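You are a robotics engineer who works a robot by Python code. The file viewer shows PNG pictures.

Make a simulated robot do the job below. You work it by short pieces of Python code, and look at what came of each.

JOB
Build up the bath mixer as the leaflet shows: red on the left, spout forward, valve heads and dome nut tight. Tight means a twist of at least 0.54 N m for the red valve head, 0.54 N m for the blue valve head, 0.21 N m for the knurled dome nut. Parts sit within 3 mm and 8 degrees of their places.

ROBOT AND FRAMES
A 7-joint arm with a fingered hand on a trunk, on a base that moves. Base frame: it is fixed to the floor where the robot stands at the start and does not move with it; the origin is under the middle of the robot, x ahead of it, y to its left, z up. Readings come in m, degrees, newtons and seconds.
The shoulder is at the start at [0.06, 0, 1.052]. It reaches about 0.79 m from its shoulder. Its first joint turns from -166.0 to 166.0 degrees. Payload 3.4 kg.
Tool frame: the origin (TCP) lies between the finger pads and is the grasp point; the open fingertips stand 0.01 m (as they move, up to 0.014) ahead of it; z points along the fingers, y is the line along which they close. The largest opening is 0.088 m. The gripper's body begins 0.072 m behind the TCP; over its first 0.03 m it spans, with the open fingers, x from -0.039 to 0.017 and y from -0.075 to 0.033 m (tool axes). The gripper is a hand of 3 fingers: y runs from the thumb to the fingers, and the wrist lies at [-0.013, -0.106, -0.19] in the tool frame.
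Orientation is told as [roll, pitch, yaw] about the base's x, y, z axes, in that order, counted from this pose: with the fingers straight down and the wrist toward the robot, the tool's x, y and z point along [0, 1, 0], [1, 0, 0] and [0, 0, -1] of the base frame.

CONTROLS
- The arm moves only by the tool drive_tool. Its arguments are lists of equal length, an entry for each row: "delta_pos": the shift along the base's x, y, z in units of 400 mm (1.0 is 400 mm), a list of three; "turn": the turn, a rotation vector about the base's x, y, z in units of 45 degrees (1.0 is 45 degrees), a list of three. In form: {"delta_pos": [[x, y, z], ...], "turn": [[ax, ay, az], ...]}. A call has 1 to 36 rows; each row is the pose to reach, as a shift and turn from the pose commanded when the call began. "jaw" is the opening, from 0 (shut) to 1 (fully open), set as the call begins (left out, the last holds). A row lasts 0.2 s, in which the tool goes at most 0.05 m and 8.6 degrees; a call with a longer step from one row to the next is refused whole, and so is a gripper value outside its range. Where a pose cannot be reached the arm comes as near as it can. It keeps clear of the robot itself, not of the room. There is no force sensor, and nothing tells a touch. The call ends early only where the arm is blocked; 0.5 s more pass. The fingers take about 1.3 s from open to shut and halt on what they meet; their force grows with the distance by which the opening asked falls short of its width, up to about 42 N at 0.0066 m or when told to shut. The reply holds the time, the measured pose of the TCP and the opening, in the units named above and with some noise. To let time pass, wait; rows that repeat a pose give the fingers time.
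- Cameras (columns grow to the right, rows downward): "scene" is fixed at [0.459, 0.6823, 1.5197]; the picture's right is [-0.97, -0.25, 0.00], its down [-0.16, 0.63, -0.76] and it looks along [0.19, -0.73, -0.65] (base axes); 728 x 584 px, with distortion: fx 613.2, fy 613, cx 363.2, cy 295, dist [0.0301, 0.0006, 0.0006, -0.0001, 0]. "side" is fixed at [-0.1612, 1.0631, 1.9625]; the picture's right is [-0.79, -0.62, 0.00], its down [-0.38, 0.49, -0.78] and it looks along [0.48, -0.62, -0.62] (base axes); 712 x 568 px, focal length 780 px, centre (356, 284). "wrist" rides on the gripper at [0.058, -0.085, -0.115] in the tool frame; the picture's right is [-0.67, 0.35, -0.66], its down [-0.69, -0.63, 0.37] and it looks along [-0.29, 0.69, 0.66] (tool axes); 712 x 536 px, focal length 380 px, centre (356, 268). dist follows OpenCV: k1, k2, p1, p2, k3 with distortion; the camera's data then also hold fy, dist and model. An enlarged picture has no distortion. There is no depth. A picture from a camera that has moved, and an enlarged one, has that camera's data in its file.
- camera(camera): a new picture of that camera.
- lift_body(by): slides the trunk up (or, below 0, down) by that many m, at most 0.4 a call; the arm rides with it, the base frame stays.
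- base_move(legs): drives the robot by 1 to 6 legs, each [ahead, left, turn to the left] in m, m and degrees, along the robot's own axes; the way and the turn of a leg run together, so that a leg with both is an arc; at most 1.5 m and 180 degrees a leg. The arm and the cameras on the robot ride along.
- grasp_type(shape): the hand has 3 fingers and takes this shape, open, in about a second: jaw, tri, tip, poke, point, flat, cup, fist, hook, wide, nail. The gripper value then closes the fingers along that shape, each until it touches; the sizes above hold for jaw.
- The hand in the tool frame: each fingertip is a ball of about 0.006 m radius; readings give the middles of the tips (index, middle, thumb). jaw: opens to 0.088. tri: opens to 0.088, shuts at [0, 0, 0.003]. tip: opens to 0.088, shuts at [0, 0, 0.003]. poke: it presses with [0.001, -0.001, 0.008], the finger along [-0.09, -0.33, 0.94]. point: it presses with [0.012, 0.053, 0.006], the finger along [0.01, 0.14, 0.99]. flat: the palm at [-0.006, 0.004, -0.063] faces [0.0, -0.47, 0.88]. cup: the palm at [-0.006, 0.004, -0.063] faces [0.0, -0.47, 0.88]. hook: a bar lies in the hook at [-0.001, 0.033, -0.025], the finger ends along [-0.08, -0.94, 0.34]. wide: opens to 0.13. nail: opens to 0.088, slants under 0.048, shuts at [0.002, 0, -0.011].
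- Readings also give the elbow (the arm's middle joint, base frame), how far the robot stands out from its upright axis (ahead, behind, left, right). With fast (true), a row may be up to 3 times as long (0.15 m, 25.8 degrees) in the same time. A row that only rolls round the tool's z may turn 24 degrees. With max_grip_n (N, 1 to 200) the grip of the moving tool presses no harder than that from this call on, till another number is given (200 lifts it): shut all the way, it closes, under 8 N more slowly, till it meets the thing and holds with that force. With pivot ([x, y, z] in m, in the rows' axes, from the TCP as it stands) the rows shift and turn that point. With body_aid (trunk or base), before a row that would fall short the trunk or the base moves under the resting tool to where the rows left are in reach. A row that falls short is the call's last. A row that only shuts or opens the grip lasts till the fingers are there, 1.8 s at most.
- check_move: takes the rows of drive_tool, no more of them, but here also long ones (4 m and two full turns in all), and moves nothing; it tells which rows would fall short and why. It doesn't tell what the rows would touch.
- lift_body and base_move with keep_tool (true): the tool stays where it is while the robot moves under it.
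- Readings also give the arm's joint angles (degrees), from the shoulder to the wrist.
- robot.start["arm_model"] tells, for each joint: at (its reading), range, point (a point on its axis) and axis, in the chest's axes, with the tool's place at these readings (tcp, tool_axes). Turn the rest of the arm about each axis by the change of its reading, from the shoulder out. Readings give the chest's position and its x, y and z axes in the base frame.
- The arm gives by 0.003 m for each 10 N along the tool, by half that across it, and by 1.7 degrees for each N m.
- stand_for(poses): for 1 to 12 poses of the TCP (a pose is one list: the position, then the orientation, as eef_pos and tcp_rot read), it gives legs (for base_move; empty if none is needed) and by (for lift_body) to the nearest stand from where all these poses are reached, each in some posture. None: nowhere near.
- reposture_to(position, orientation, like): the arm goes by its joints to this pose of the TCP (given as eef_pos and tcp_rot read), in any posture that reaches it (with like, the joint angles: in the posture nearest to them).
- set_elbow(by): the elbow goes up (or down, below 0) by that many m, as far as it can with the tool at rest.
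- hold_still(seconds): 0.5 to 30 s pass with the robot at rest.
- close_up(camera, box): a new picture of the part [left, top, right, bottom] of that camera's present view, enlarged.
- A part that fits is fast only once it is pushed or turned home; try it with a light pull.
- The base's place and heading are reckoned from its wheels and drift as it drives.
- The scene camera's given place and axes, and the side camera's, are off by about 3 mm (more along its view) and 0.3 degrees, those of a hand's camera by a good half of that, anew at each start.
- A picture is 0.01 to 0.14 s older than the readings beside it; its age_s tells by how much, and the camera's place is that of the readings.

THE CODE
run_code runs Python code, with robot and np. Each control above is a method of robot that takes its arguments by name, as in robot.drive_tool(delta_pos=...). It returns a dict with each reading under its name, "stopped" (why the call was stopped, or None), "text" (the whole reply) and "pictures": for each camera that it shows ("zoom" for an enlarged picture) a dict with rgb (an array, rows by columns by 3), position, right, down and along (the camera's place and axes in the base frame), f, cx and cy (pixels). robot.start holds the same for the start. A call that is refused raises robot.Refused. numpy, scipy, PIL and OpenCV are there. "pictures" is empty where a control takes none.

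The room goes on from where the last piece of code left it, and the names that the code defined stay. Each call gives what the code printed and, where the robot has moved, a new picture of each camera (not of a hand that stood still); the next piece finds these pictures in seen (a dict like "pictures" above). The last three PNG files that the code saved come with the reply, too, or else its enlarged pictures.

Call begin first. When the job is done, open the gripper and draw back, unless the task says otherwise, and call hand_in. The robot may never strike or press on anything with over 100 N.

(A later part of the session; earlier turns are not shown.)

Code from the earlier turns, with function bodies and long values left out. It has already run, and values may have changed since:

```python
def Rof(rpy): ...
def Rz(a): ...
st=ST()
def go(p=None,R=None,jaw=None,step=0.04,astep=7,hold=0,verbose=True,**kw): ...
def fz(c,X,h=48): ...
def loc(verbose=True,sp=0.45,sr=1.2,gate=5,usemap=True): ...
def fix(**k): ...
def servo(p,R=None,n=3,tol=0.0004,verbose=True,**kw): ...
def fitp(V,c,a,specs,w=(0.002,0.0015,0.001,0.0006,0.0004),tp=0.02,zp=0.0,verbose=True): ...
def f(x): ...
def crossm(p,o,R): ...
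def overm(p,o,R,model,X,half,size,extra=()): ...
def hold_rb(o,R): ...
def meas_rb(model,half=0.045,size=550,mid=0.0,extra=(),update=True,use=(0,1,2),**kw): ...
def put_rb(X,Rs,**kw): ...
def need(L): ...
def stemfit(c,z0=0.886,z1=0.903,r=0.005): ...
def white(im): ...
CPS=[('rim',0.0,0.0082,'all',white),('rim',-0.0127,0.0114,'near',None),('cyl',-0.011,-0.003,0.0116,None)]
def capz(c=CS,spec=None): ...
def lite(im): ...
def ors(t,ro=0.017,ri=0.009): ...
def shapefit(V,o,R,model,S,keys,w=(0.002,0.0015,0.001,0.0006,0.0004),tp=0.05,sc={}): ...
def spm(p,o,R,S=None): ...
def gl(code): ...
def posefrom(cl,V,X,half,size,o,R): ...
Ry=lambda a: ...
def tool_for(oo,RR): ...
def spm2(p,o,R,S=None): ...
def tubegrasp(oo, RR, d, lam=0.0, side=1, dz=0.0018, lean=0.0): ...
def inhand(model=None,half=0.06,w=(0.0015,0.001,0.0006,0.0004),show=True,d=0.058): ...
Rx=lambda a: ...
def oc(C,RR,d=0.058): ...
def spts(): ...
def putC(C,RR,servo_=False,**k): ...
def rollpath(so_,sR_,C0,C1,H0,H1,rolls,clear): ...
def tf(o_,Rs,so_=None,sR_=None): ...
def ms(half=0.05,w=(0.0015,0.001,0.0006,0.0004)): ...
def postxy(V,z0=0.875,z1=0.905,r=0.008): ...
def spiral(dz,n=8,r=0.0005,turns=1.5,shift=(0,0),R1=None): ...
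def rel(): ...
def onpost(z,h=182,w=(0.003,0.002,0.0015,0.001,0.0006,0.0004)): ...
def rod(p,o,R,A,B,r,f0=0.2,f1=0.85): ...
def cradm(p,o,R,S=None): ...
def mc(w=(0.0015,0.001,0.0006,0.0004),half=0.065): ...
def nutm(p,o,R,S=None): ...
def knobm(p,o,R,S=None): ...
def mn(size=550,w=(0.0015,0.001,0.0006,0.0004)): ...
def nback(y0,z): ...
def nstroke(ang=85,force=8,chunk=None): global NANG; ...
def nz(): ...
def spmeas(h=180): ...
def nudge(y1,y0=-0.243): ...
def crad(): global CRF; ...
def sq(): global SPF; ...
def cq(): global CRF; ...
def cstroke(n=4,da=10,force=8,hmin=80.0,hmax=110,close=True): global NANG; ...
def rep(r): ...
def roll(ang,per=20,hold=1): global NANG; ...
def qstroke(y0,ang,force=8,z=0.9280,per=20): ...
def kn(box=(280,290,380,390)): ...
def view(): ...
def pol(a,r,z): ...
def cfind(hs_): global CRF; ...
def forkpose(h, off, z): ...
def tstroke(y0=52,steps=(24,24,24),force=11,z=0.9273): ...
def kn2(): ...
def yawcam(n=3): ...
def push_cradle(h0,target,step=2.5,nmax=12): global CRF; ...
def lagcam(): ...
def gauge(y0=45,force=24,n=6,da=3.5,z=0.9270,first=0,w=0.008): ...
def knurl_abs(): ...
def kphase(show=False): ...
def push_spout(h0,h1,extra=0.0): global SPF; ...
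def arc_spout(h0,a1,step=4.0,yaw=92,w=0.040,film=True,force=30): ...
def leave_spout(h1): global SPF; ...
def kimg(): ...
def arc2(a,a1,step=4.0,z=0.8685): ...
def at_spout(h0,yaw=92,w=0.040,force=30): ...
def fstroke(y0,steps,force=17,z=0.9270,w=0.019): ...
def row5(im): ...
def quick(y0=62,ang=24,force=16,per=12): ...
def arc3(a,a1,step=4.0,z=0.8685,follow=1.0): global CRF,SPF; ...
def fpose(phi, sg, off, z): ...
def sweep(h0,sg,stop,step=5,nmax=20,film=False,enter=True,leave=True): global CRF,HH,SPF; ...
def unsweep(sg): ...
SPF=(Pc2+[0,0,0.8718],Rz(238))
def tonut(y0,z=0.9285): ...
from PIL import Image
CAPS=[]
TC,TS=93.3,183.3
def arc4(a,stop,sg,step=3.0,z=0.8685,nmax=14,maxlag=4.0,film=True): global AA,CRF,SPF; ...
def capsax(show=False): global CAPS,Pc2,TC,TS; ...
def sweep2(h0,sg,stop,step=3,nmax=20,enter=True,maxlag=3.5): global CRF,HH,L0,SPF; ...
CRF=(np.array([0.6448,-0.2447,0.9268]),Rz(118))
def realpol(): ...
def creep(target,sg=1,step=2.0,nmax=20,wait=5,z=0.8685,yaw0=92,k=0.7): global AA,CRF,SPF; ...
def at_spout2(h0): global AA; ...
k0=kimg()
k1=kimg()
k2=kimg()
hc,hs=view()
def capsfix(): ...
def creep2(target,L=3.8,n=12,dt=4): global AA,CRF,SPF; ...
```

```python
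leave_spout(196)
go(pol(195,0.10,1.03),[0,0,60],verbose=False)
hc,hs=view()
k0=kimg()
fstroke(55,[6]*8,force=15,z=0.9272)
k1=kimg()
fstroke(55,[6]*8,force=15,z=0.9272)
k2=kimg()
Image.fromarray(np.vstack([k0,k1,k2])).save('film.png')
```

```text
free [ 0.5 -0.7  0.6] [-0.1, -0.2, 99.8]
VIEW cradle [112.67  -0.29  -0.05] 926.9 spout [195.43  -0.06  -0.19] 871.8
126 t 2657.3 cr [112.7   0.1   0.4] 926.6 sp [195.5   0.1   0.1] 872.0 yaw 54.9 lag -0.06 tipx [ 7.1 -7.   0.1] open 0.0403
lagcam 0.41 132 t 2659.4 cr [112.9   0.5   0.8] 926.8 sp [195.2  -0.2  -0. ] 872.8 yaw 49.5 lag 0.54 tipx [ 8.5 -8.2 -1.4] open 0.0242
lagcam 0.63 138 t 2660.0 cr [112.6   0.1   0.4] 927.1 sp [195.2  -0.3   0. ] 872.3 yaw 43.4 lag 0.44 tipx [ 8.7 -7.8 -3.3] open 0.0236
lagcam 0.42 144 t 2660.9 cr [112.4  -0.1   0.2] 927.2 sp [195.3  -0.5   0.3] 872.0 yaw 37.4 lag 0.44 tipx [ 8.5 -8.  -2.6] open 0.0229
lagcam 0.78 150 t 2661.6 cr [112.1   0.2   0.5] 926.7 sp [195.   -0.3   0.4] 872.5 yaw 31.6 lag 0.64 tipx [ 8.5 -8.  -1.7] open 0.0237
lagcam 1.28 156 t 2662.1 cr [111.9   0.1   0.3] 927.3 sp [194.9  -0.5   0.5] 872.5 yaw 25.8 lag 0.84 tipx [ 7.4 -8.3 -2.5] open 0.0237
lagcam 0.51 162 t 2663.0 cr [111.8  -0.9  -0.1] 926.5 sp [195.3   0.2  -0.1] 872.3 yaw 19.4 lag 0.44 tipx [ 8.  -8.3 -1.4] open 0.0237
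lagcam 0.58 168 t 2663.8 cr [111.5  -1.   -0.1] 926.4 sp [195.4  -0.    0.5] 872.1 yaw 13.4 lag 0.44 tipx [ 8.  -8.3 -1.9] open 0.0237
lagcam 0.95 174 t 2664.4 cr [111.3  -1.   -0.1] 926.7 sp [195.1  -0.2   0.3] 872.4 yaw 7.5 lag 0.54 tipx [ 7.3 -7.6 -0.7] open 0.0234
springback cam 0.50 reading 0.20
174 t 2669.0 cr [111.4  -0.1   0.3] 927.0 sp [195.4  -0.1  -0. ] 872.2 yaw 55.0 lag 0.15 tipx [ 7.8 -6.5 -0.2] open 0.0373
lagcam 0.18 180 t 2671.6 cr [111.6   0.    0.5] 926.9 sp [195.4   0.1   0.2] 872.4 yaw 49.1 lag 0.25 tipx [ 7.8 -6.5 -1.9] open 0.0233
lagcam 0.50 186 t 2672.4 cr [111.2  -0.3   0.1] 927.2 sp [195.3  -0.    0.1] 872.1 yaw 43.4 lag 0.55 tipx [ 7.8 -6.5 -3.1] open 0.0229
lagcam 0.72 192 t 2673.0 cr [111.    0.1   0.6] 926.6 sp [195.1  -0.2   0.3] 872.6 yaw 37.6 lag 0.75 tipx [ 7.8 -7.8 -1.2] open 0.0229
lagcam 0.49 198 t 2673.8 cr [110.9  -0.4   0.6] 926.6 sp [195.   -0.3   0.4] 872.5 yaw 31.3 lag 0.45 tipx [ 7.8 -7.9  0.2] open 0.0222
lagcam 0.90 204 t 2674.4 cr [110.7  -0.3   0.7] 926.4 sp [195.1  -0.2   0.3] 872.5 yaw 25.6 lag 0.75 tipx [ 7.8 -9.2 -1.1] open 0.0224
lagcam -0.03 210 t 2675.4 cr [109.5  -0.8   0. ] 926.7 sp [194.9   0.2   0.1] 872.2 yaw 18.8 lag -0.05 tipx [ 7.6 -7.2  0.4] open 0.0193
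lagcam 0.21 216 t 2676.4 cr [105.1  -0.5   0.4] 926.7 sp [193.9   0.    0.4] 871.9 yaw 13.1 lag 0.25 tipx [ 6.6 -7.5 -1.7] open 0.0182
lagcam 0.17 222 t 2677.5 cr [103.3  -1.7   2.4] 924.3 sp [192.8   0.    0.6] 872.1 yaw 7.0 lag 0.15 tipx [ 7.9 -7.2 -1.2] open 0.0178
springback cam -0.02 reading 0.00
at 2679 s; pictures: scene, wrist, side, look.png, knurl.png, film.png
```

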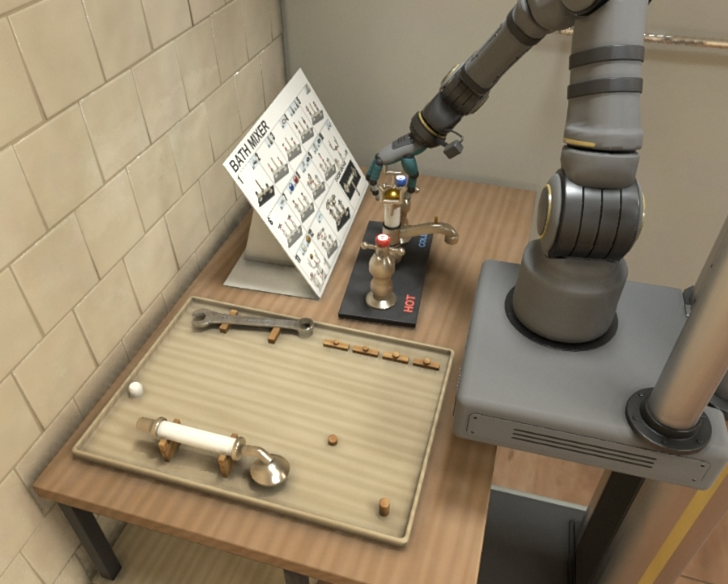

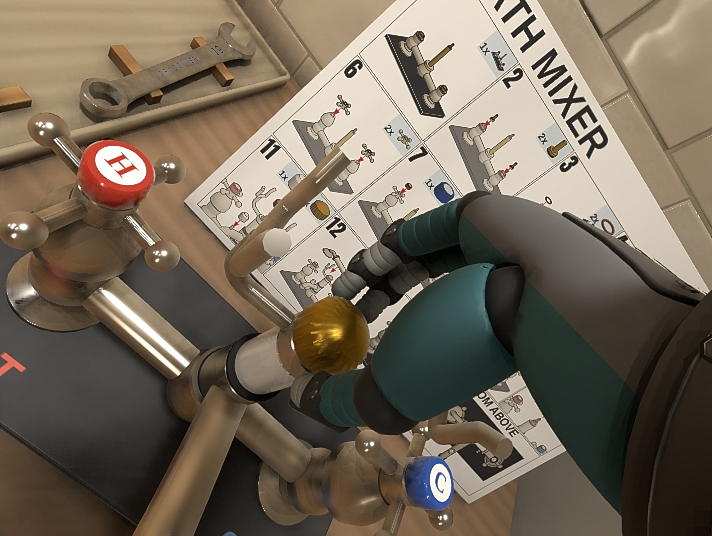

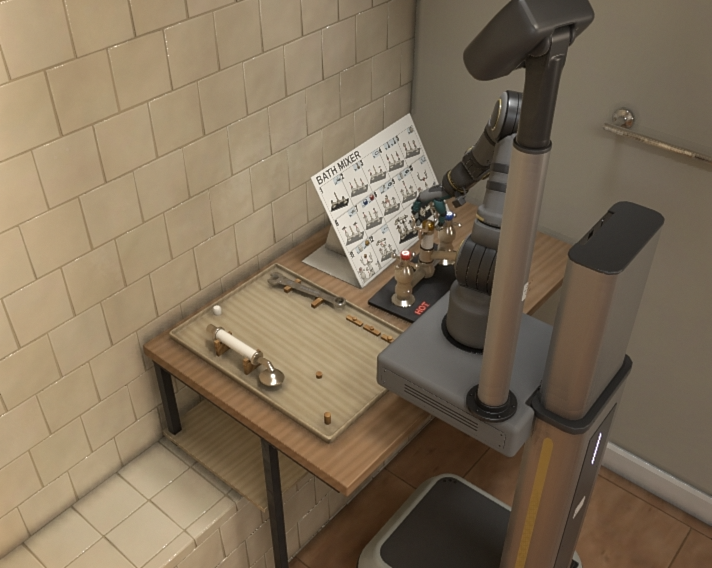

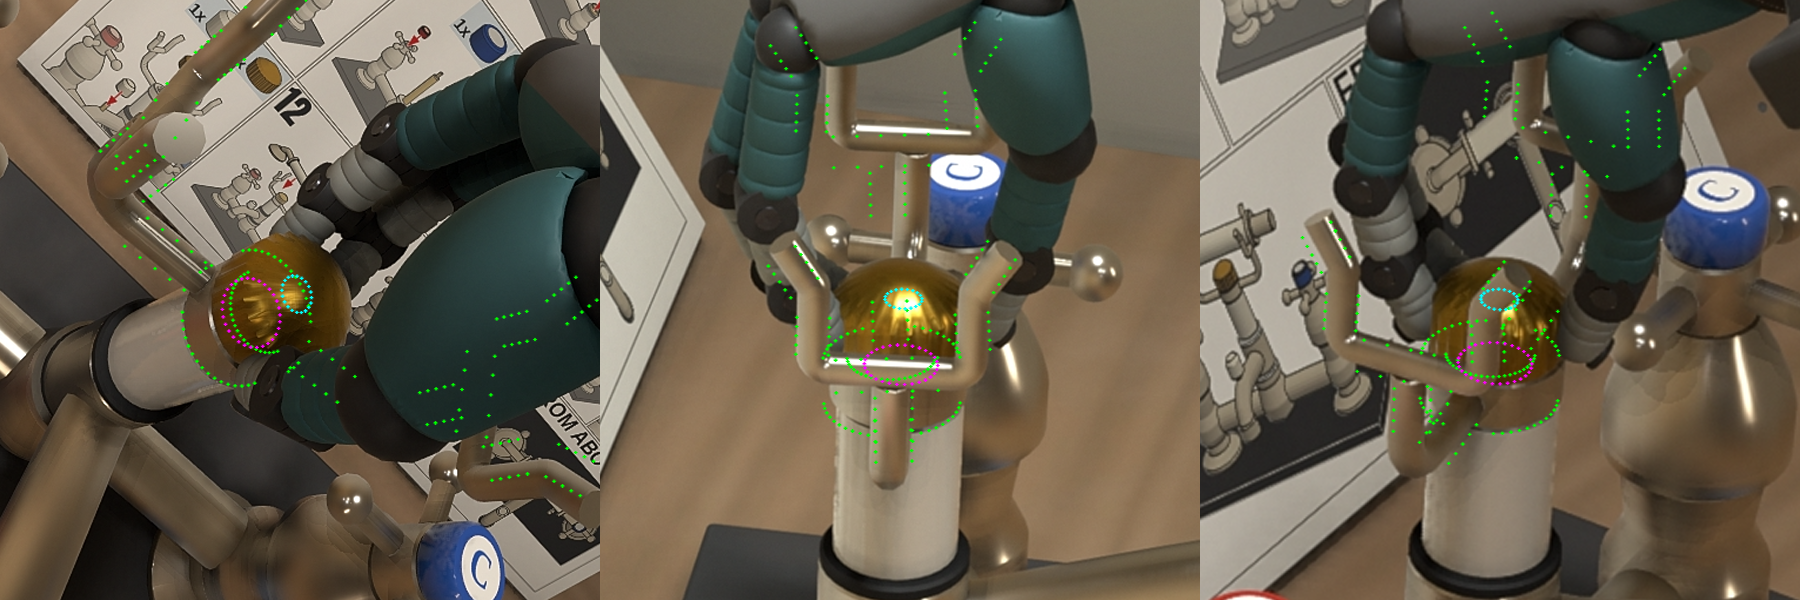

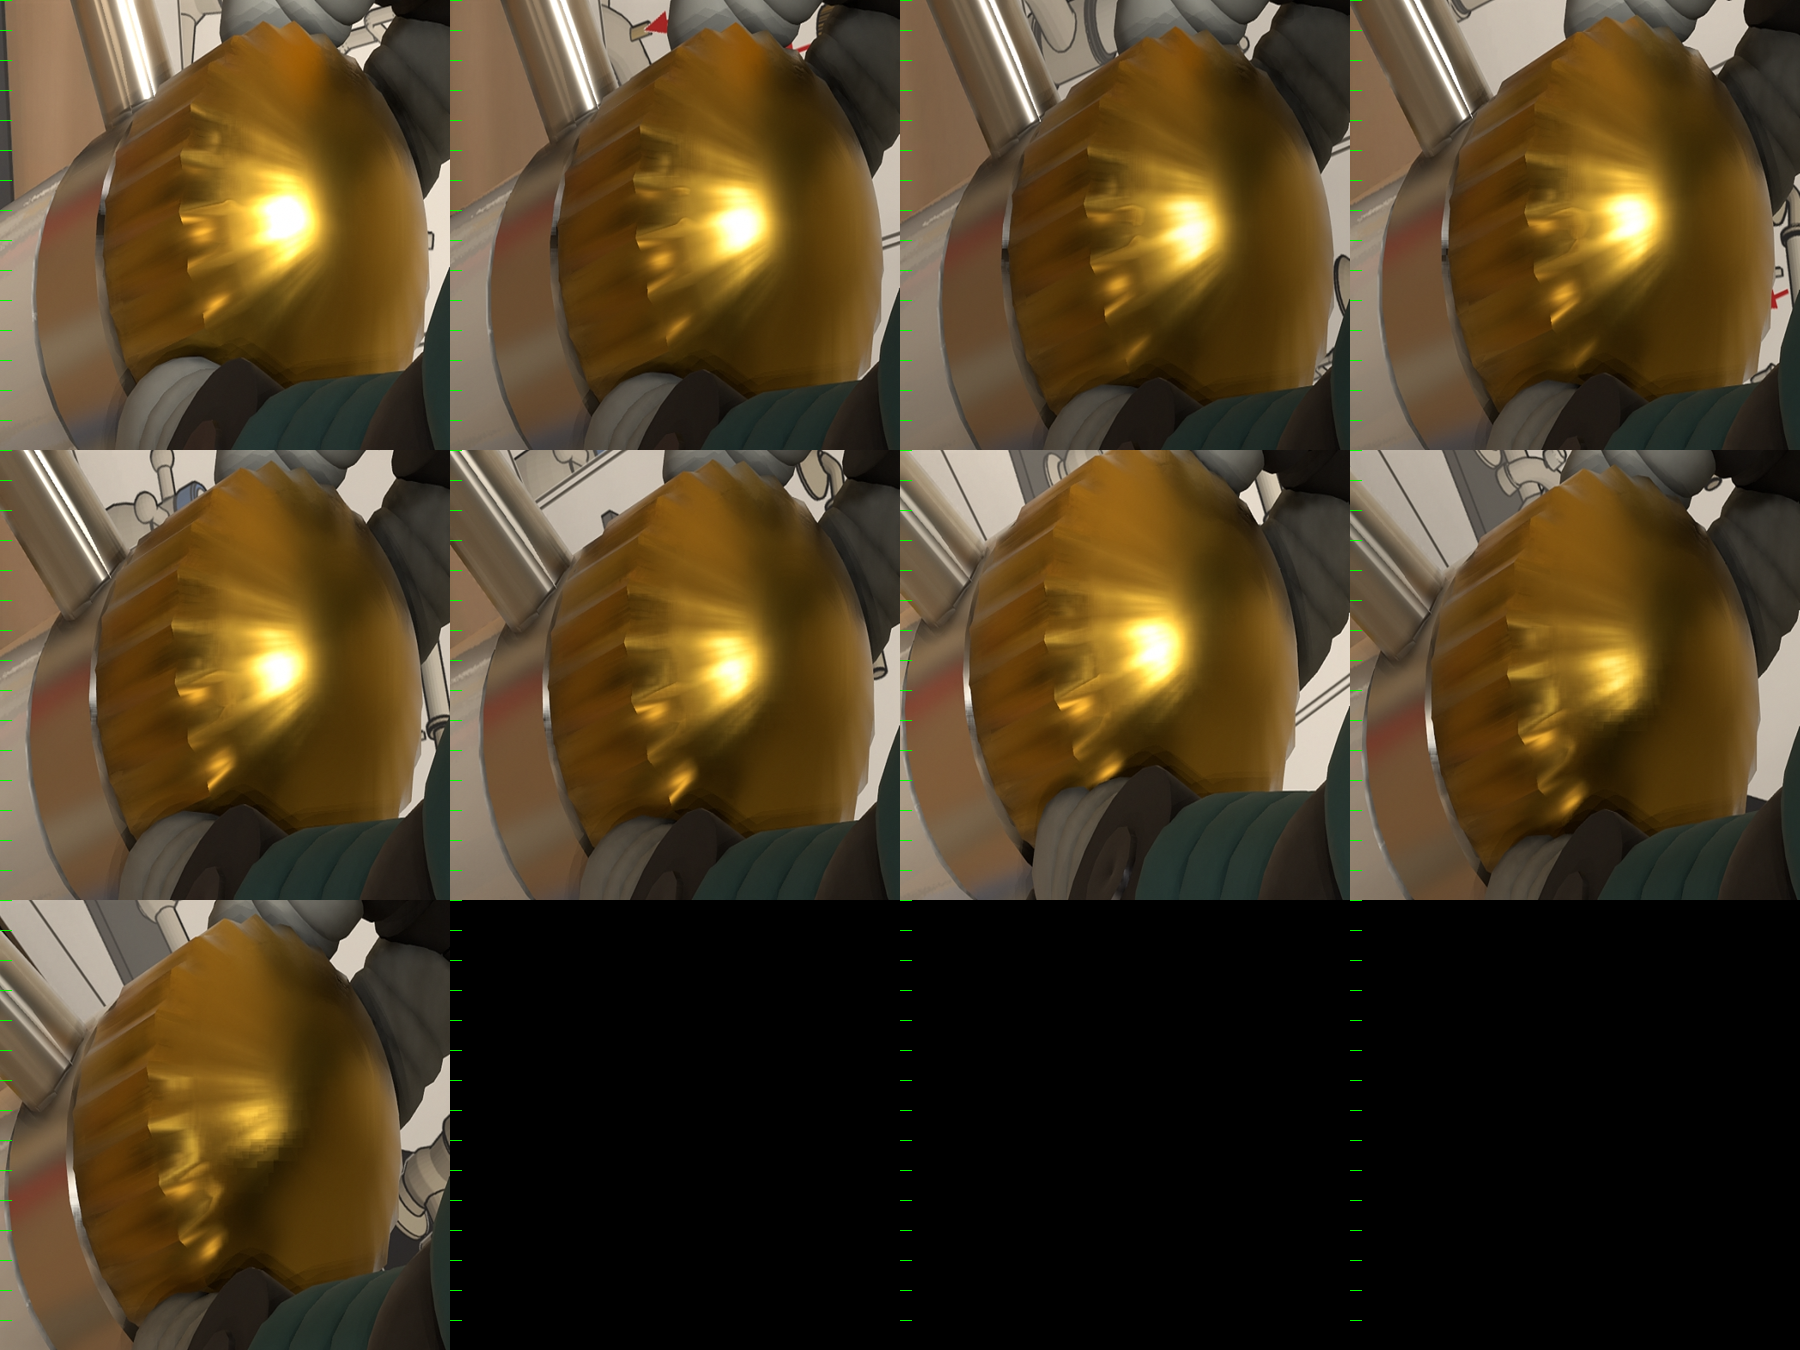

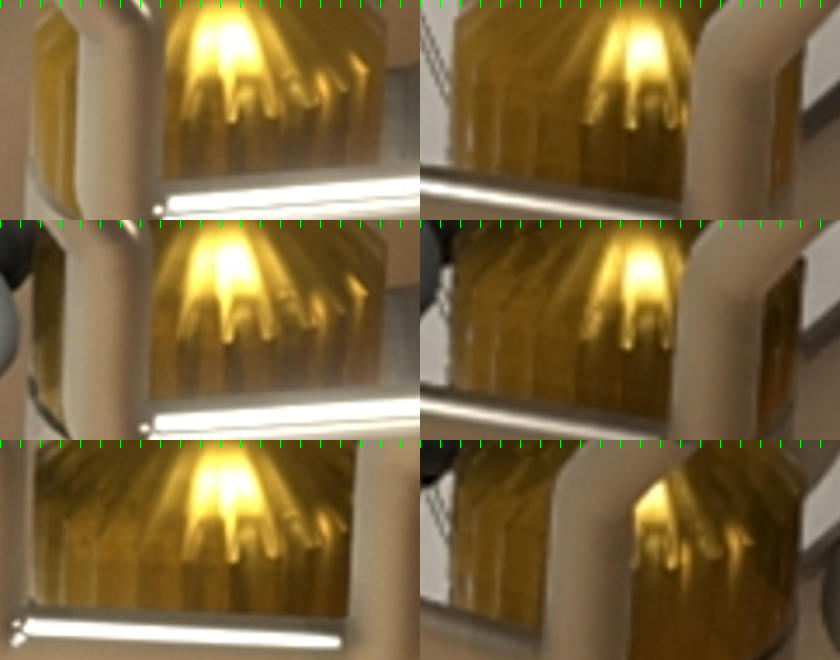

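```python
fix(verbose=False);go(st.p+[0,0,0.085],verbose=False)
servo([0.58,-0.243,1.02],[0,0,5],n=2,verbose=False)
CRF=(np.array([0.6448,-0.2447,0.9268]),Rz(99.5))
cfind([96,99,102])
hc,hs=view()
Image.fromarray(kimg()).save('film.png')
```

```text
96 rigid [ 644.87 -244.71  926.99] ypr [99.59 -0.53  0.31] n 549 med 0.129
99 rigid [ 644.87 -244.72  926.99] ypr [99.59 -0.52  0.31] n 549 med 0.127
102 rigid [ 644.87 -244.71  926.99] ypr [99.59 -0.52  0.31] n 549 med 0.127
VIEW cradle [99.58 -0.53  0.33] 926.7 spout [192.64  -0.04  -0.01] 871.8
at 2682 s; pictures: scene, wrist, side, look.png, film.png
```

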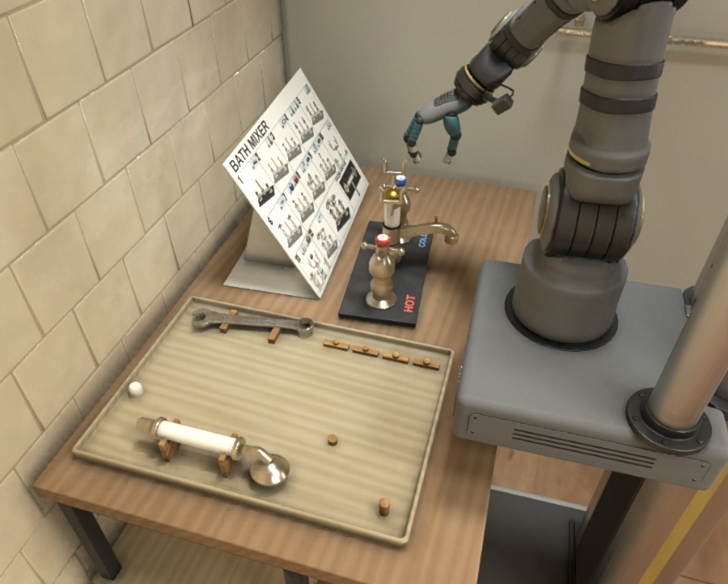

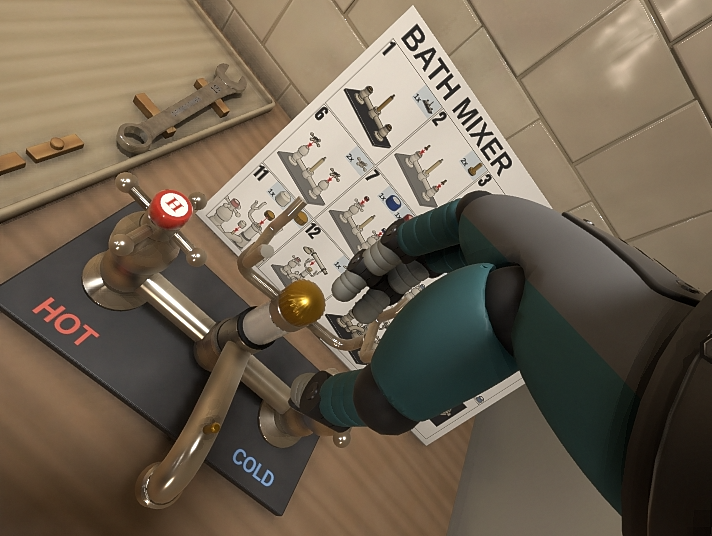

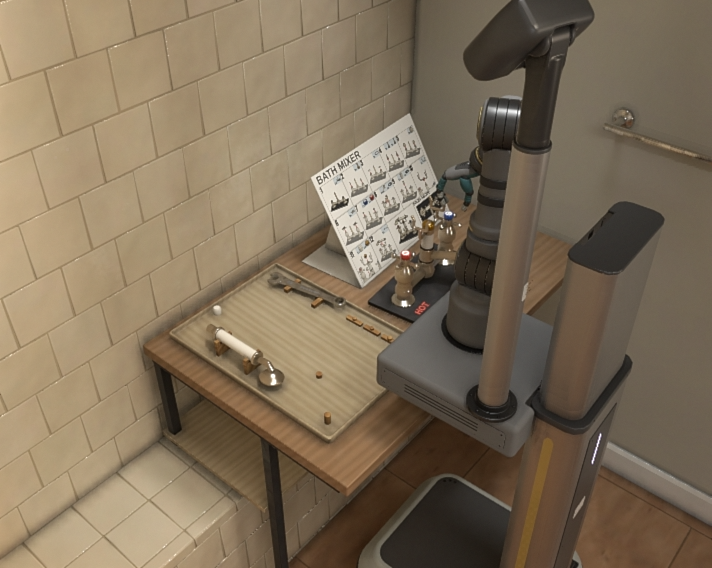

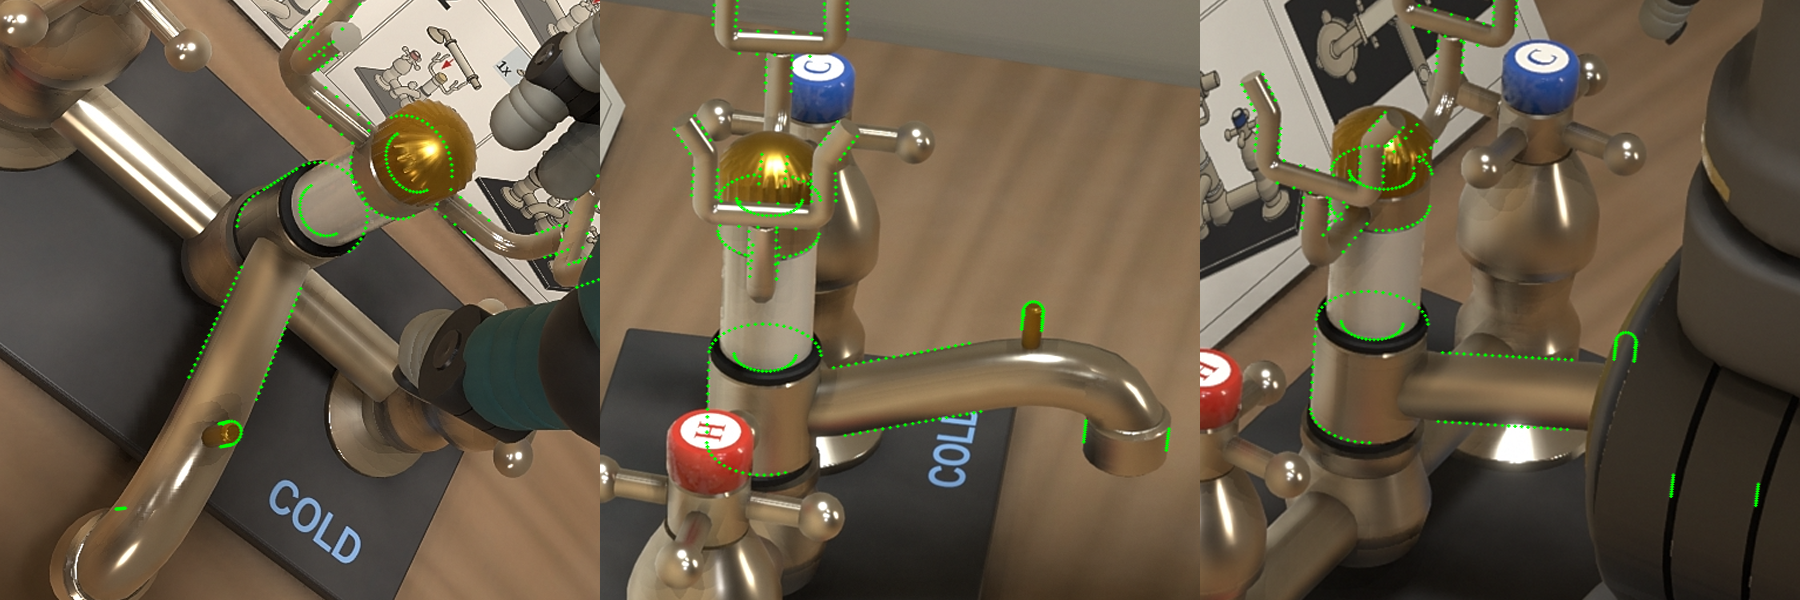

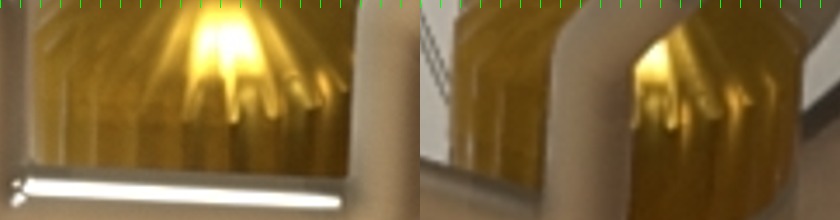

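```python
sweep2(hc%360,1,lambda c_,s_: ((s_-TS)/0.75-(c_-TC))*1.2,step=2.5,nmax=8)
```

```text
start HH 103.6 [99.6 -0.6  0.3] [192.6   0.    0.2] [-0.6  1.  -0.2]
HH 106.1 d 6.5 cr [99.6 -0.5  0.4] sp [192.4  -0.1  -0. ] lag [-0.2  0.9 -0.4] [ 6.6 41.9 -7.4 42. ] [0.0, -0.2, 16.1]
HH 108.6 d 9.1 cr [99.5 -0.5  0.3] sp [192.4  -0.1   0.2] lag [ 0.2  0.7 -0.5] [ 6.6 41.9 -7.4 42. ] [0.1, -0.3, 18.6]
HH 111.1 d 11.5 cr [99.6 -0.5  0.3] sp [192.6  -0.2   0.2] lag [ 0.9  0.6 -0.3] [ 6.6 41.9 -7.4 42. ] [-0.1, -0.3, 21.1]
HH 113.6 d 13.4 cr [100.2  -0.3   0.3] sp [193.    0.3  -0. ] lag [ 0.7  0.4 -0.5] [ 6.6 41.9 -6.5 42.9] [-0.1, -0.4, 23.7]
HH 116.1 d 13.2 cr [102.9  -0.3   0.4] sp [193.5   0.    0.6] lag [ 0.2  0.8 -0.2] [ 6.6 41.9 -6.5 42.9] [-0.1, -0.4, 26.2]
HH 118.6 d 13.6 cr [105.   -0.2   0.1] sp [194.7   0.3   0.5] lag [ 0.1  0.6 -0.4] [ 6.6 41.9 -6.5 42.9] [-0.2, -0.4, 28.7]
HH 121.1 d 13.3 cr [107.8  -0.4  -0.1] sp [195.2   0.2   0.8] lag [-0.5  0.6  0.4] [ 6.6 41.9 -7.1 44.1] [-0.1, -0.1, 31.2]
HH 122.7 d 13.1 cr [109.6  -0.7   0.3] sp [195.5   0.3   0.1] lag [-0.3 -0.  -0.5] [ 6.6 41.9 -7.9 42.7] [-0.1, -0.2, 32.8]
at 2695 s; pictures: scene, wrist, side, look.png, film.png
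```

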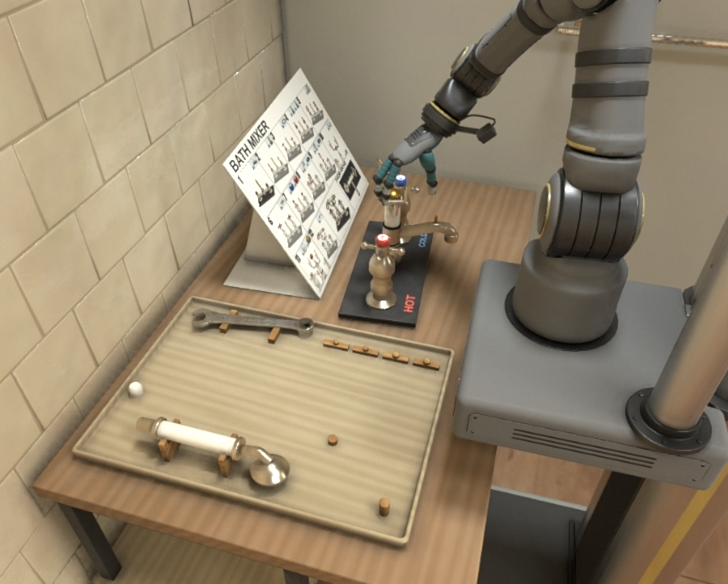

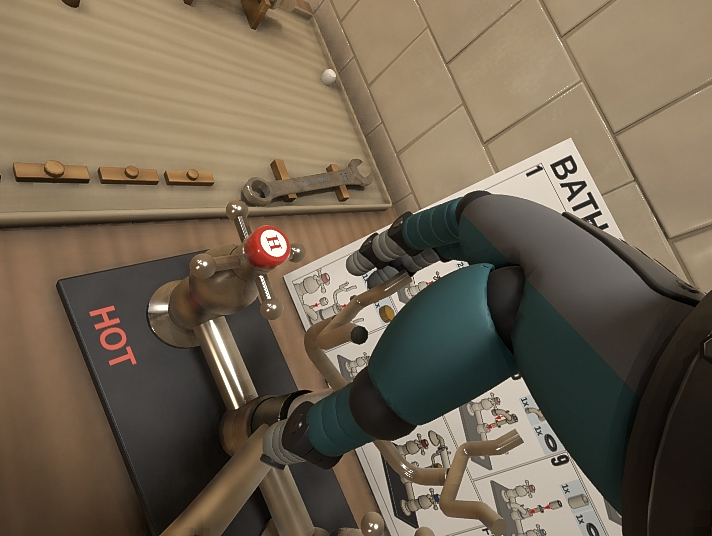

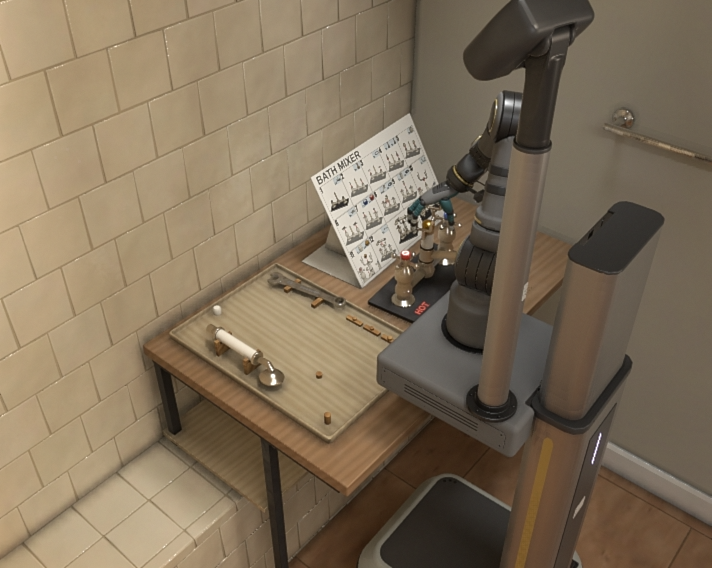

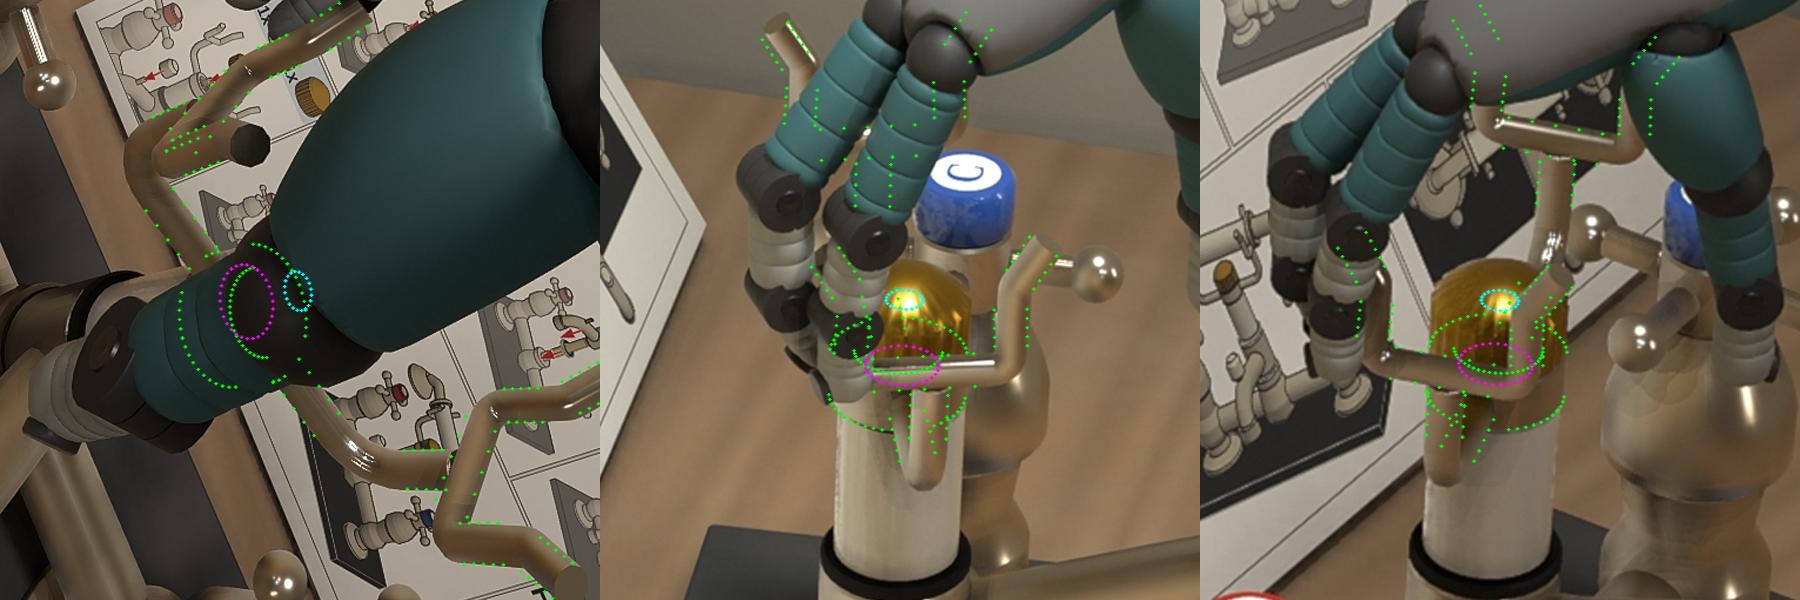

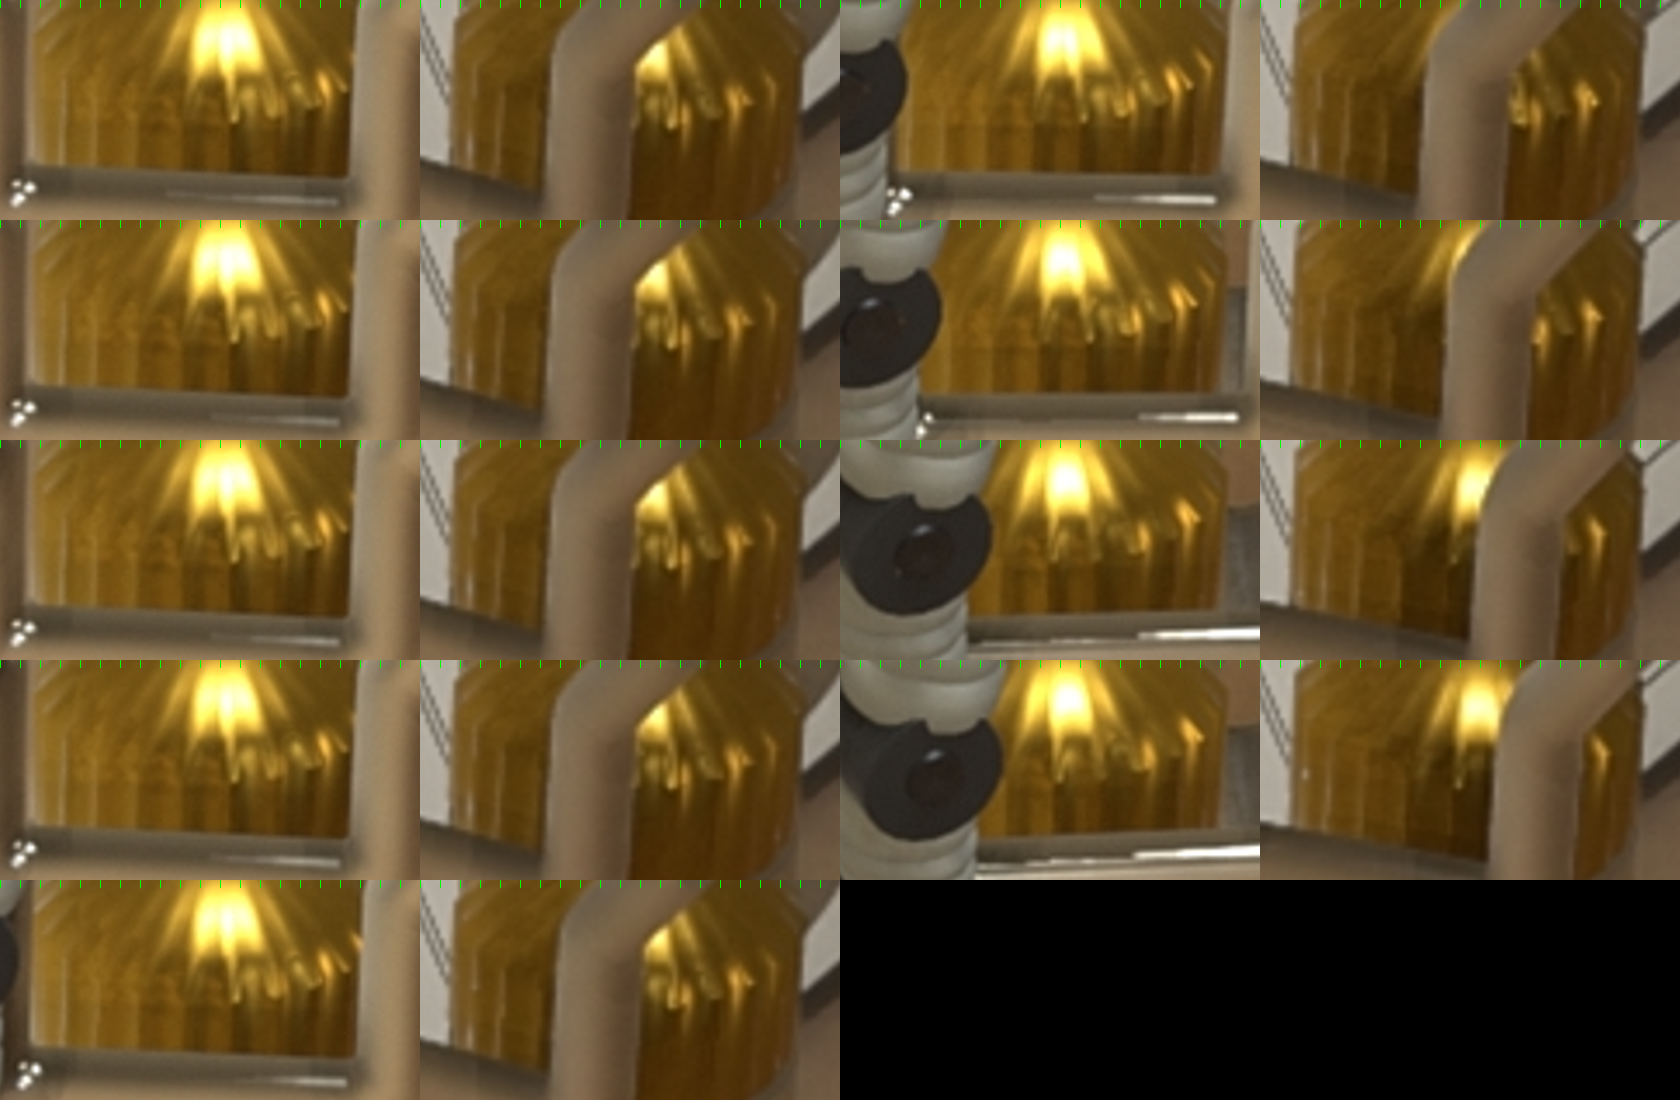

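```python
unsweep(1)
hc,hs=view()
sweep2(hc%360,-1,lambda c_,s_: min(c_-TC+0.8,(s_-TS-0.4)/0.75)*0.8,step=2.5,nmax=11)
```

```text
VIEW cradle [109.61  -0.54   0.1 ] 926.9 spout [194.61  -0.32  -0.21] 871.8
start HH 105.5 [109.5  -0.2   0.1] [194.9   0.    0.3] [0.7 0.1 0.9]
HH 103.0 d -4.5 cr [107.5  -0.4   0.1] sp [194.6   0.    0.4] lag [-0.4 -0.2  0.4] [ 6.8 42.1 -7.2 41.3] [-0.2, -0.3, 13.1]
HH 100.5 d -4.9 cr [105.5  -0.2   0.1] sp [194.1   0.1   0.3] lag [ 0.2 -0.2  0.3] [ 6.8 42.1 -7.2 41.3] [-0.2, -0.3, 10.7]
HH 98.0 d -4.7 cr [102.8  -0.3   0.2] sp [193.2   0.    0.4] lag [-0.3  0.4  0.2] [ 6.8 42.1 -7.2 41.3] [-0.2, -0.2, 8.1]
HH 95.5 d -5.2 cr [100.7  -0.2   0.1] sp [192.4  -0.    0.2] lag [ 0.2  0.4 -0.3] [ 6.8 42.1 -7.2 41.3] [-0.2, -0.3, 5.7]
HH 93.0 d -5.5 cr [98.5 -0.2  0.2] sp [191.9   0.    0.5] lag [ 0.1 -0.7 -0.5] [ 8.  43.  -7.2 41.3] [-0.2, -0.3, 3.2]
HH 90.5 d -7.2 cr [97.8 -0.2  0.1] sp [191.8   0.1   0.7] lag [ 0.4 -0.2 -0. ] [ 8.  43.  -7.2 41.3] [-0.3, -0.2, 0.8]
HH 88.0 d -7.8 cr [95.8 -0.3  0.1] sp [191.3  -0.    0.9] lag [0.1 0.1 0.5] [ 8.  43.  -7.2 41.3] [-0.3, -0.2, -1.7]
HH 85.5 d -7.7 cr [93.3 -0.3  0.2] sp [190.7   0.    0.6] lag [-0.2  0.3  0.4] [ 8.  43.  -7.2 41.3] [-0.3, -0.2, -4.5]
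HH 84.8 d -7.8 cr [92.7 -0.3  0.1] sp [190.3  -0.1   0.8] lag [ 0.8  0.4 -0.1] [ 8.  43.  -7.2 41.3] [0.1, 0.1, -5.1]
at 2714 s; pictures: scene, wrist, side, look.png, film.png
```

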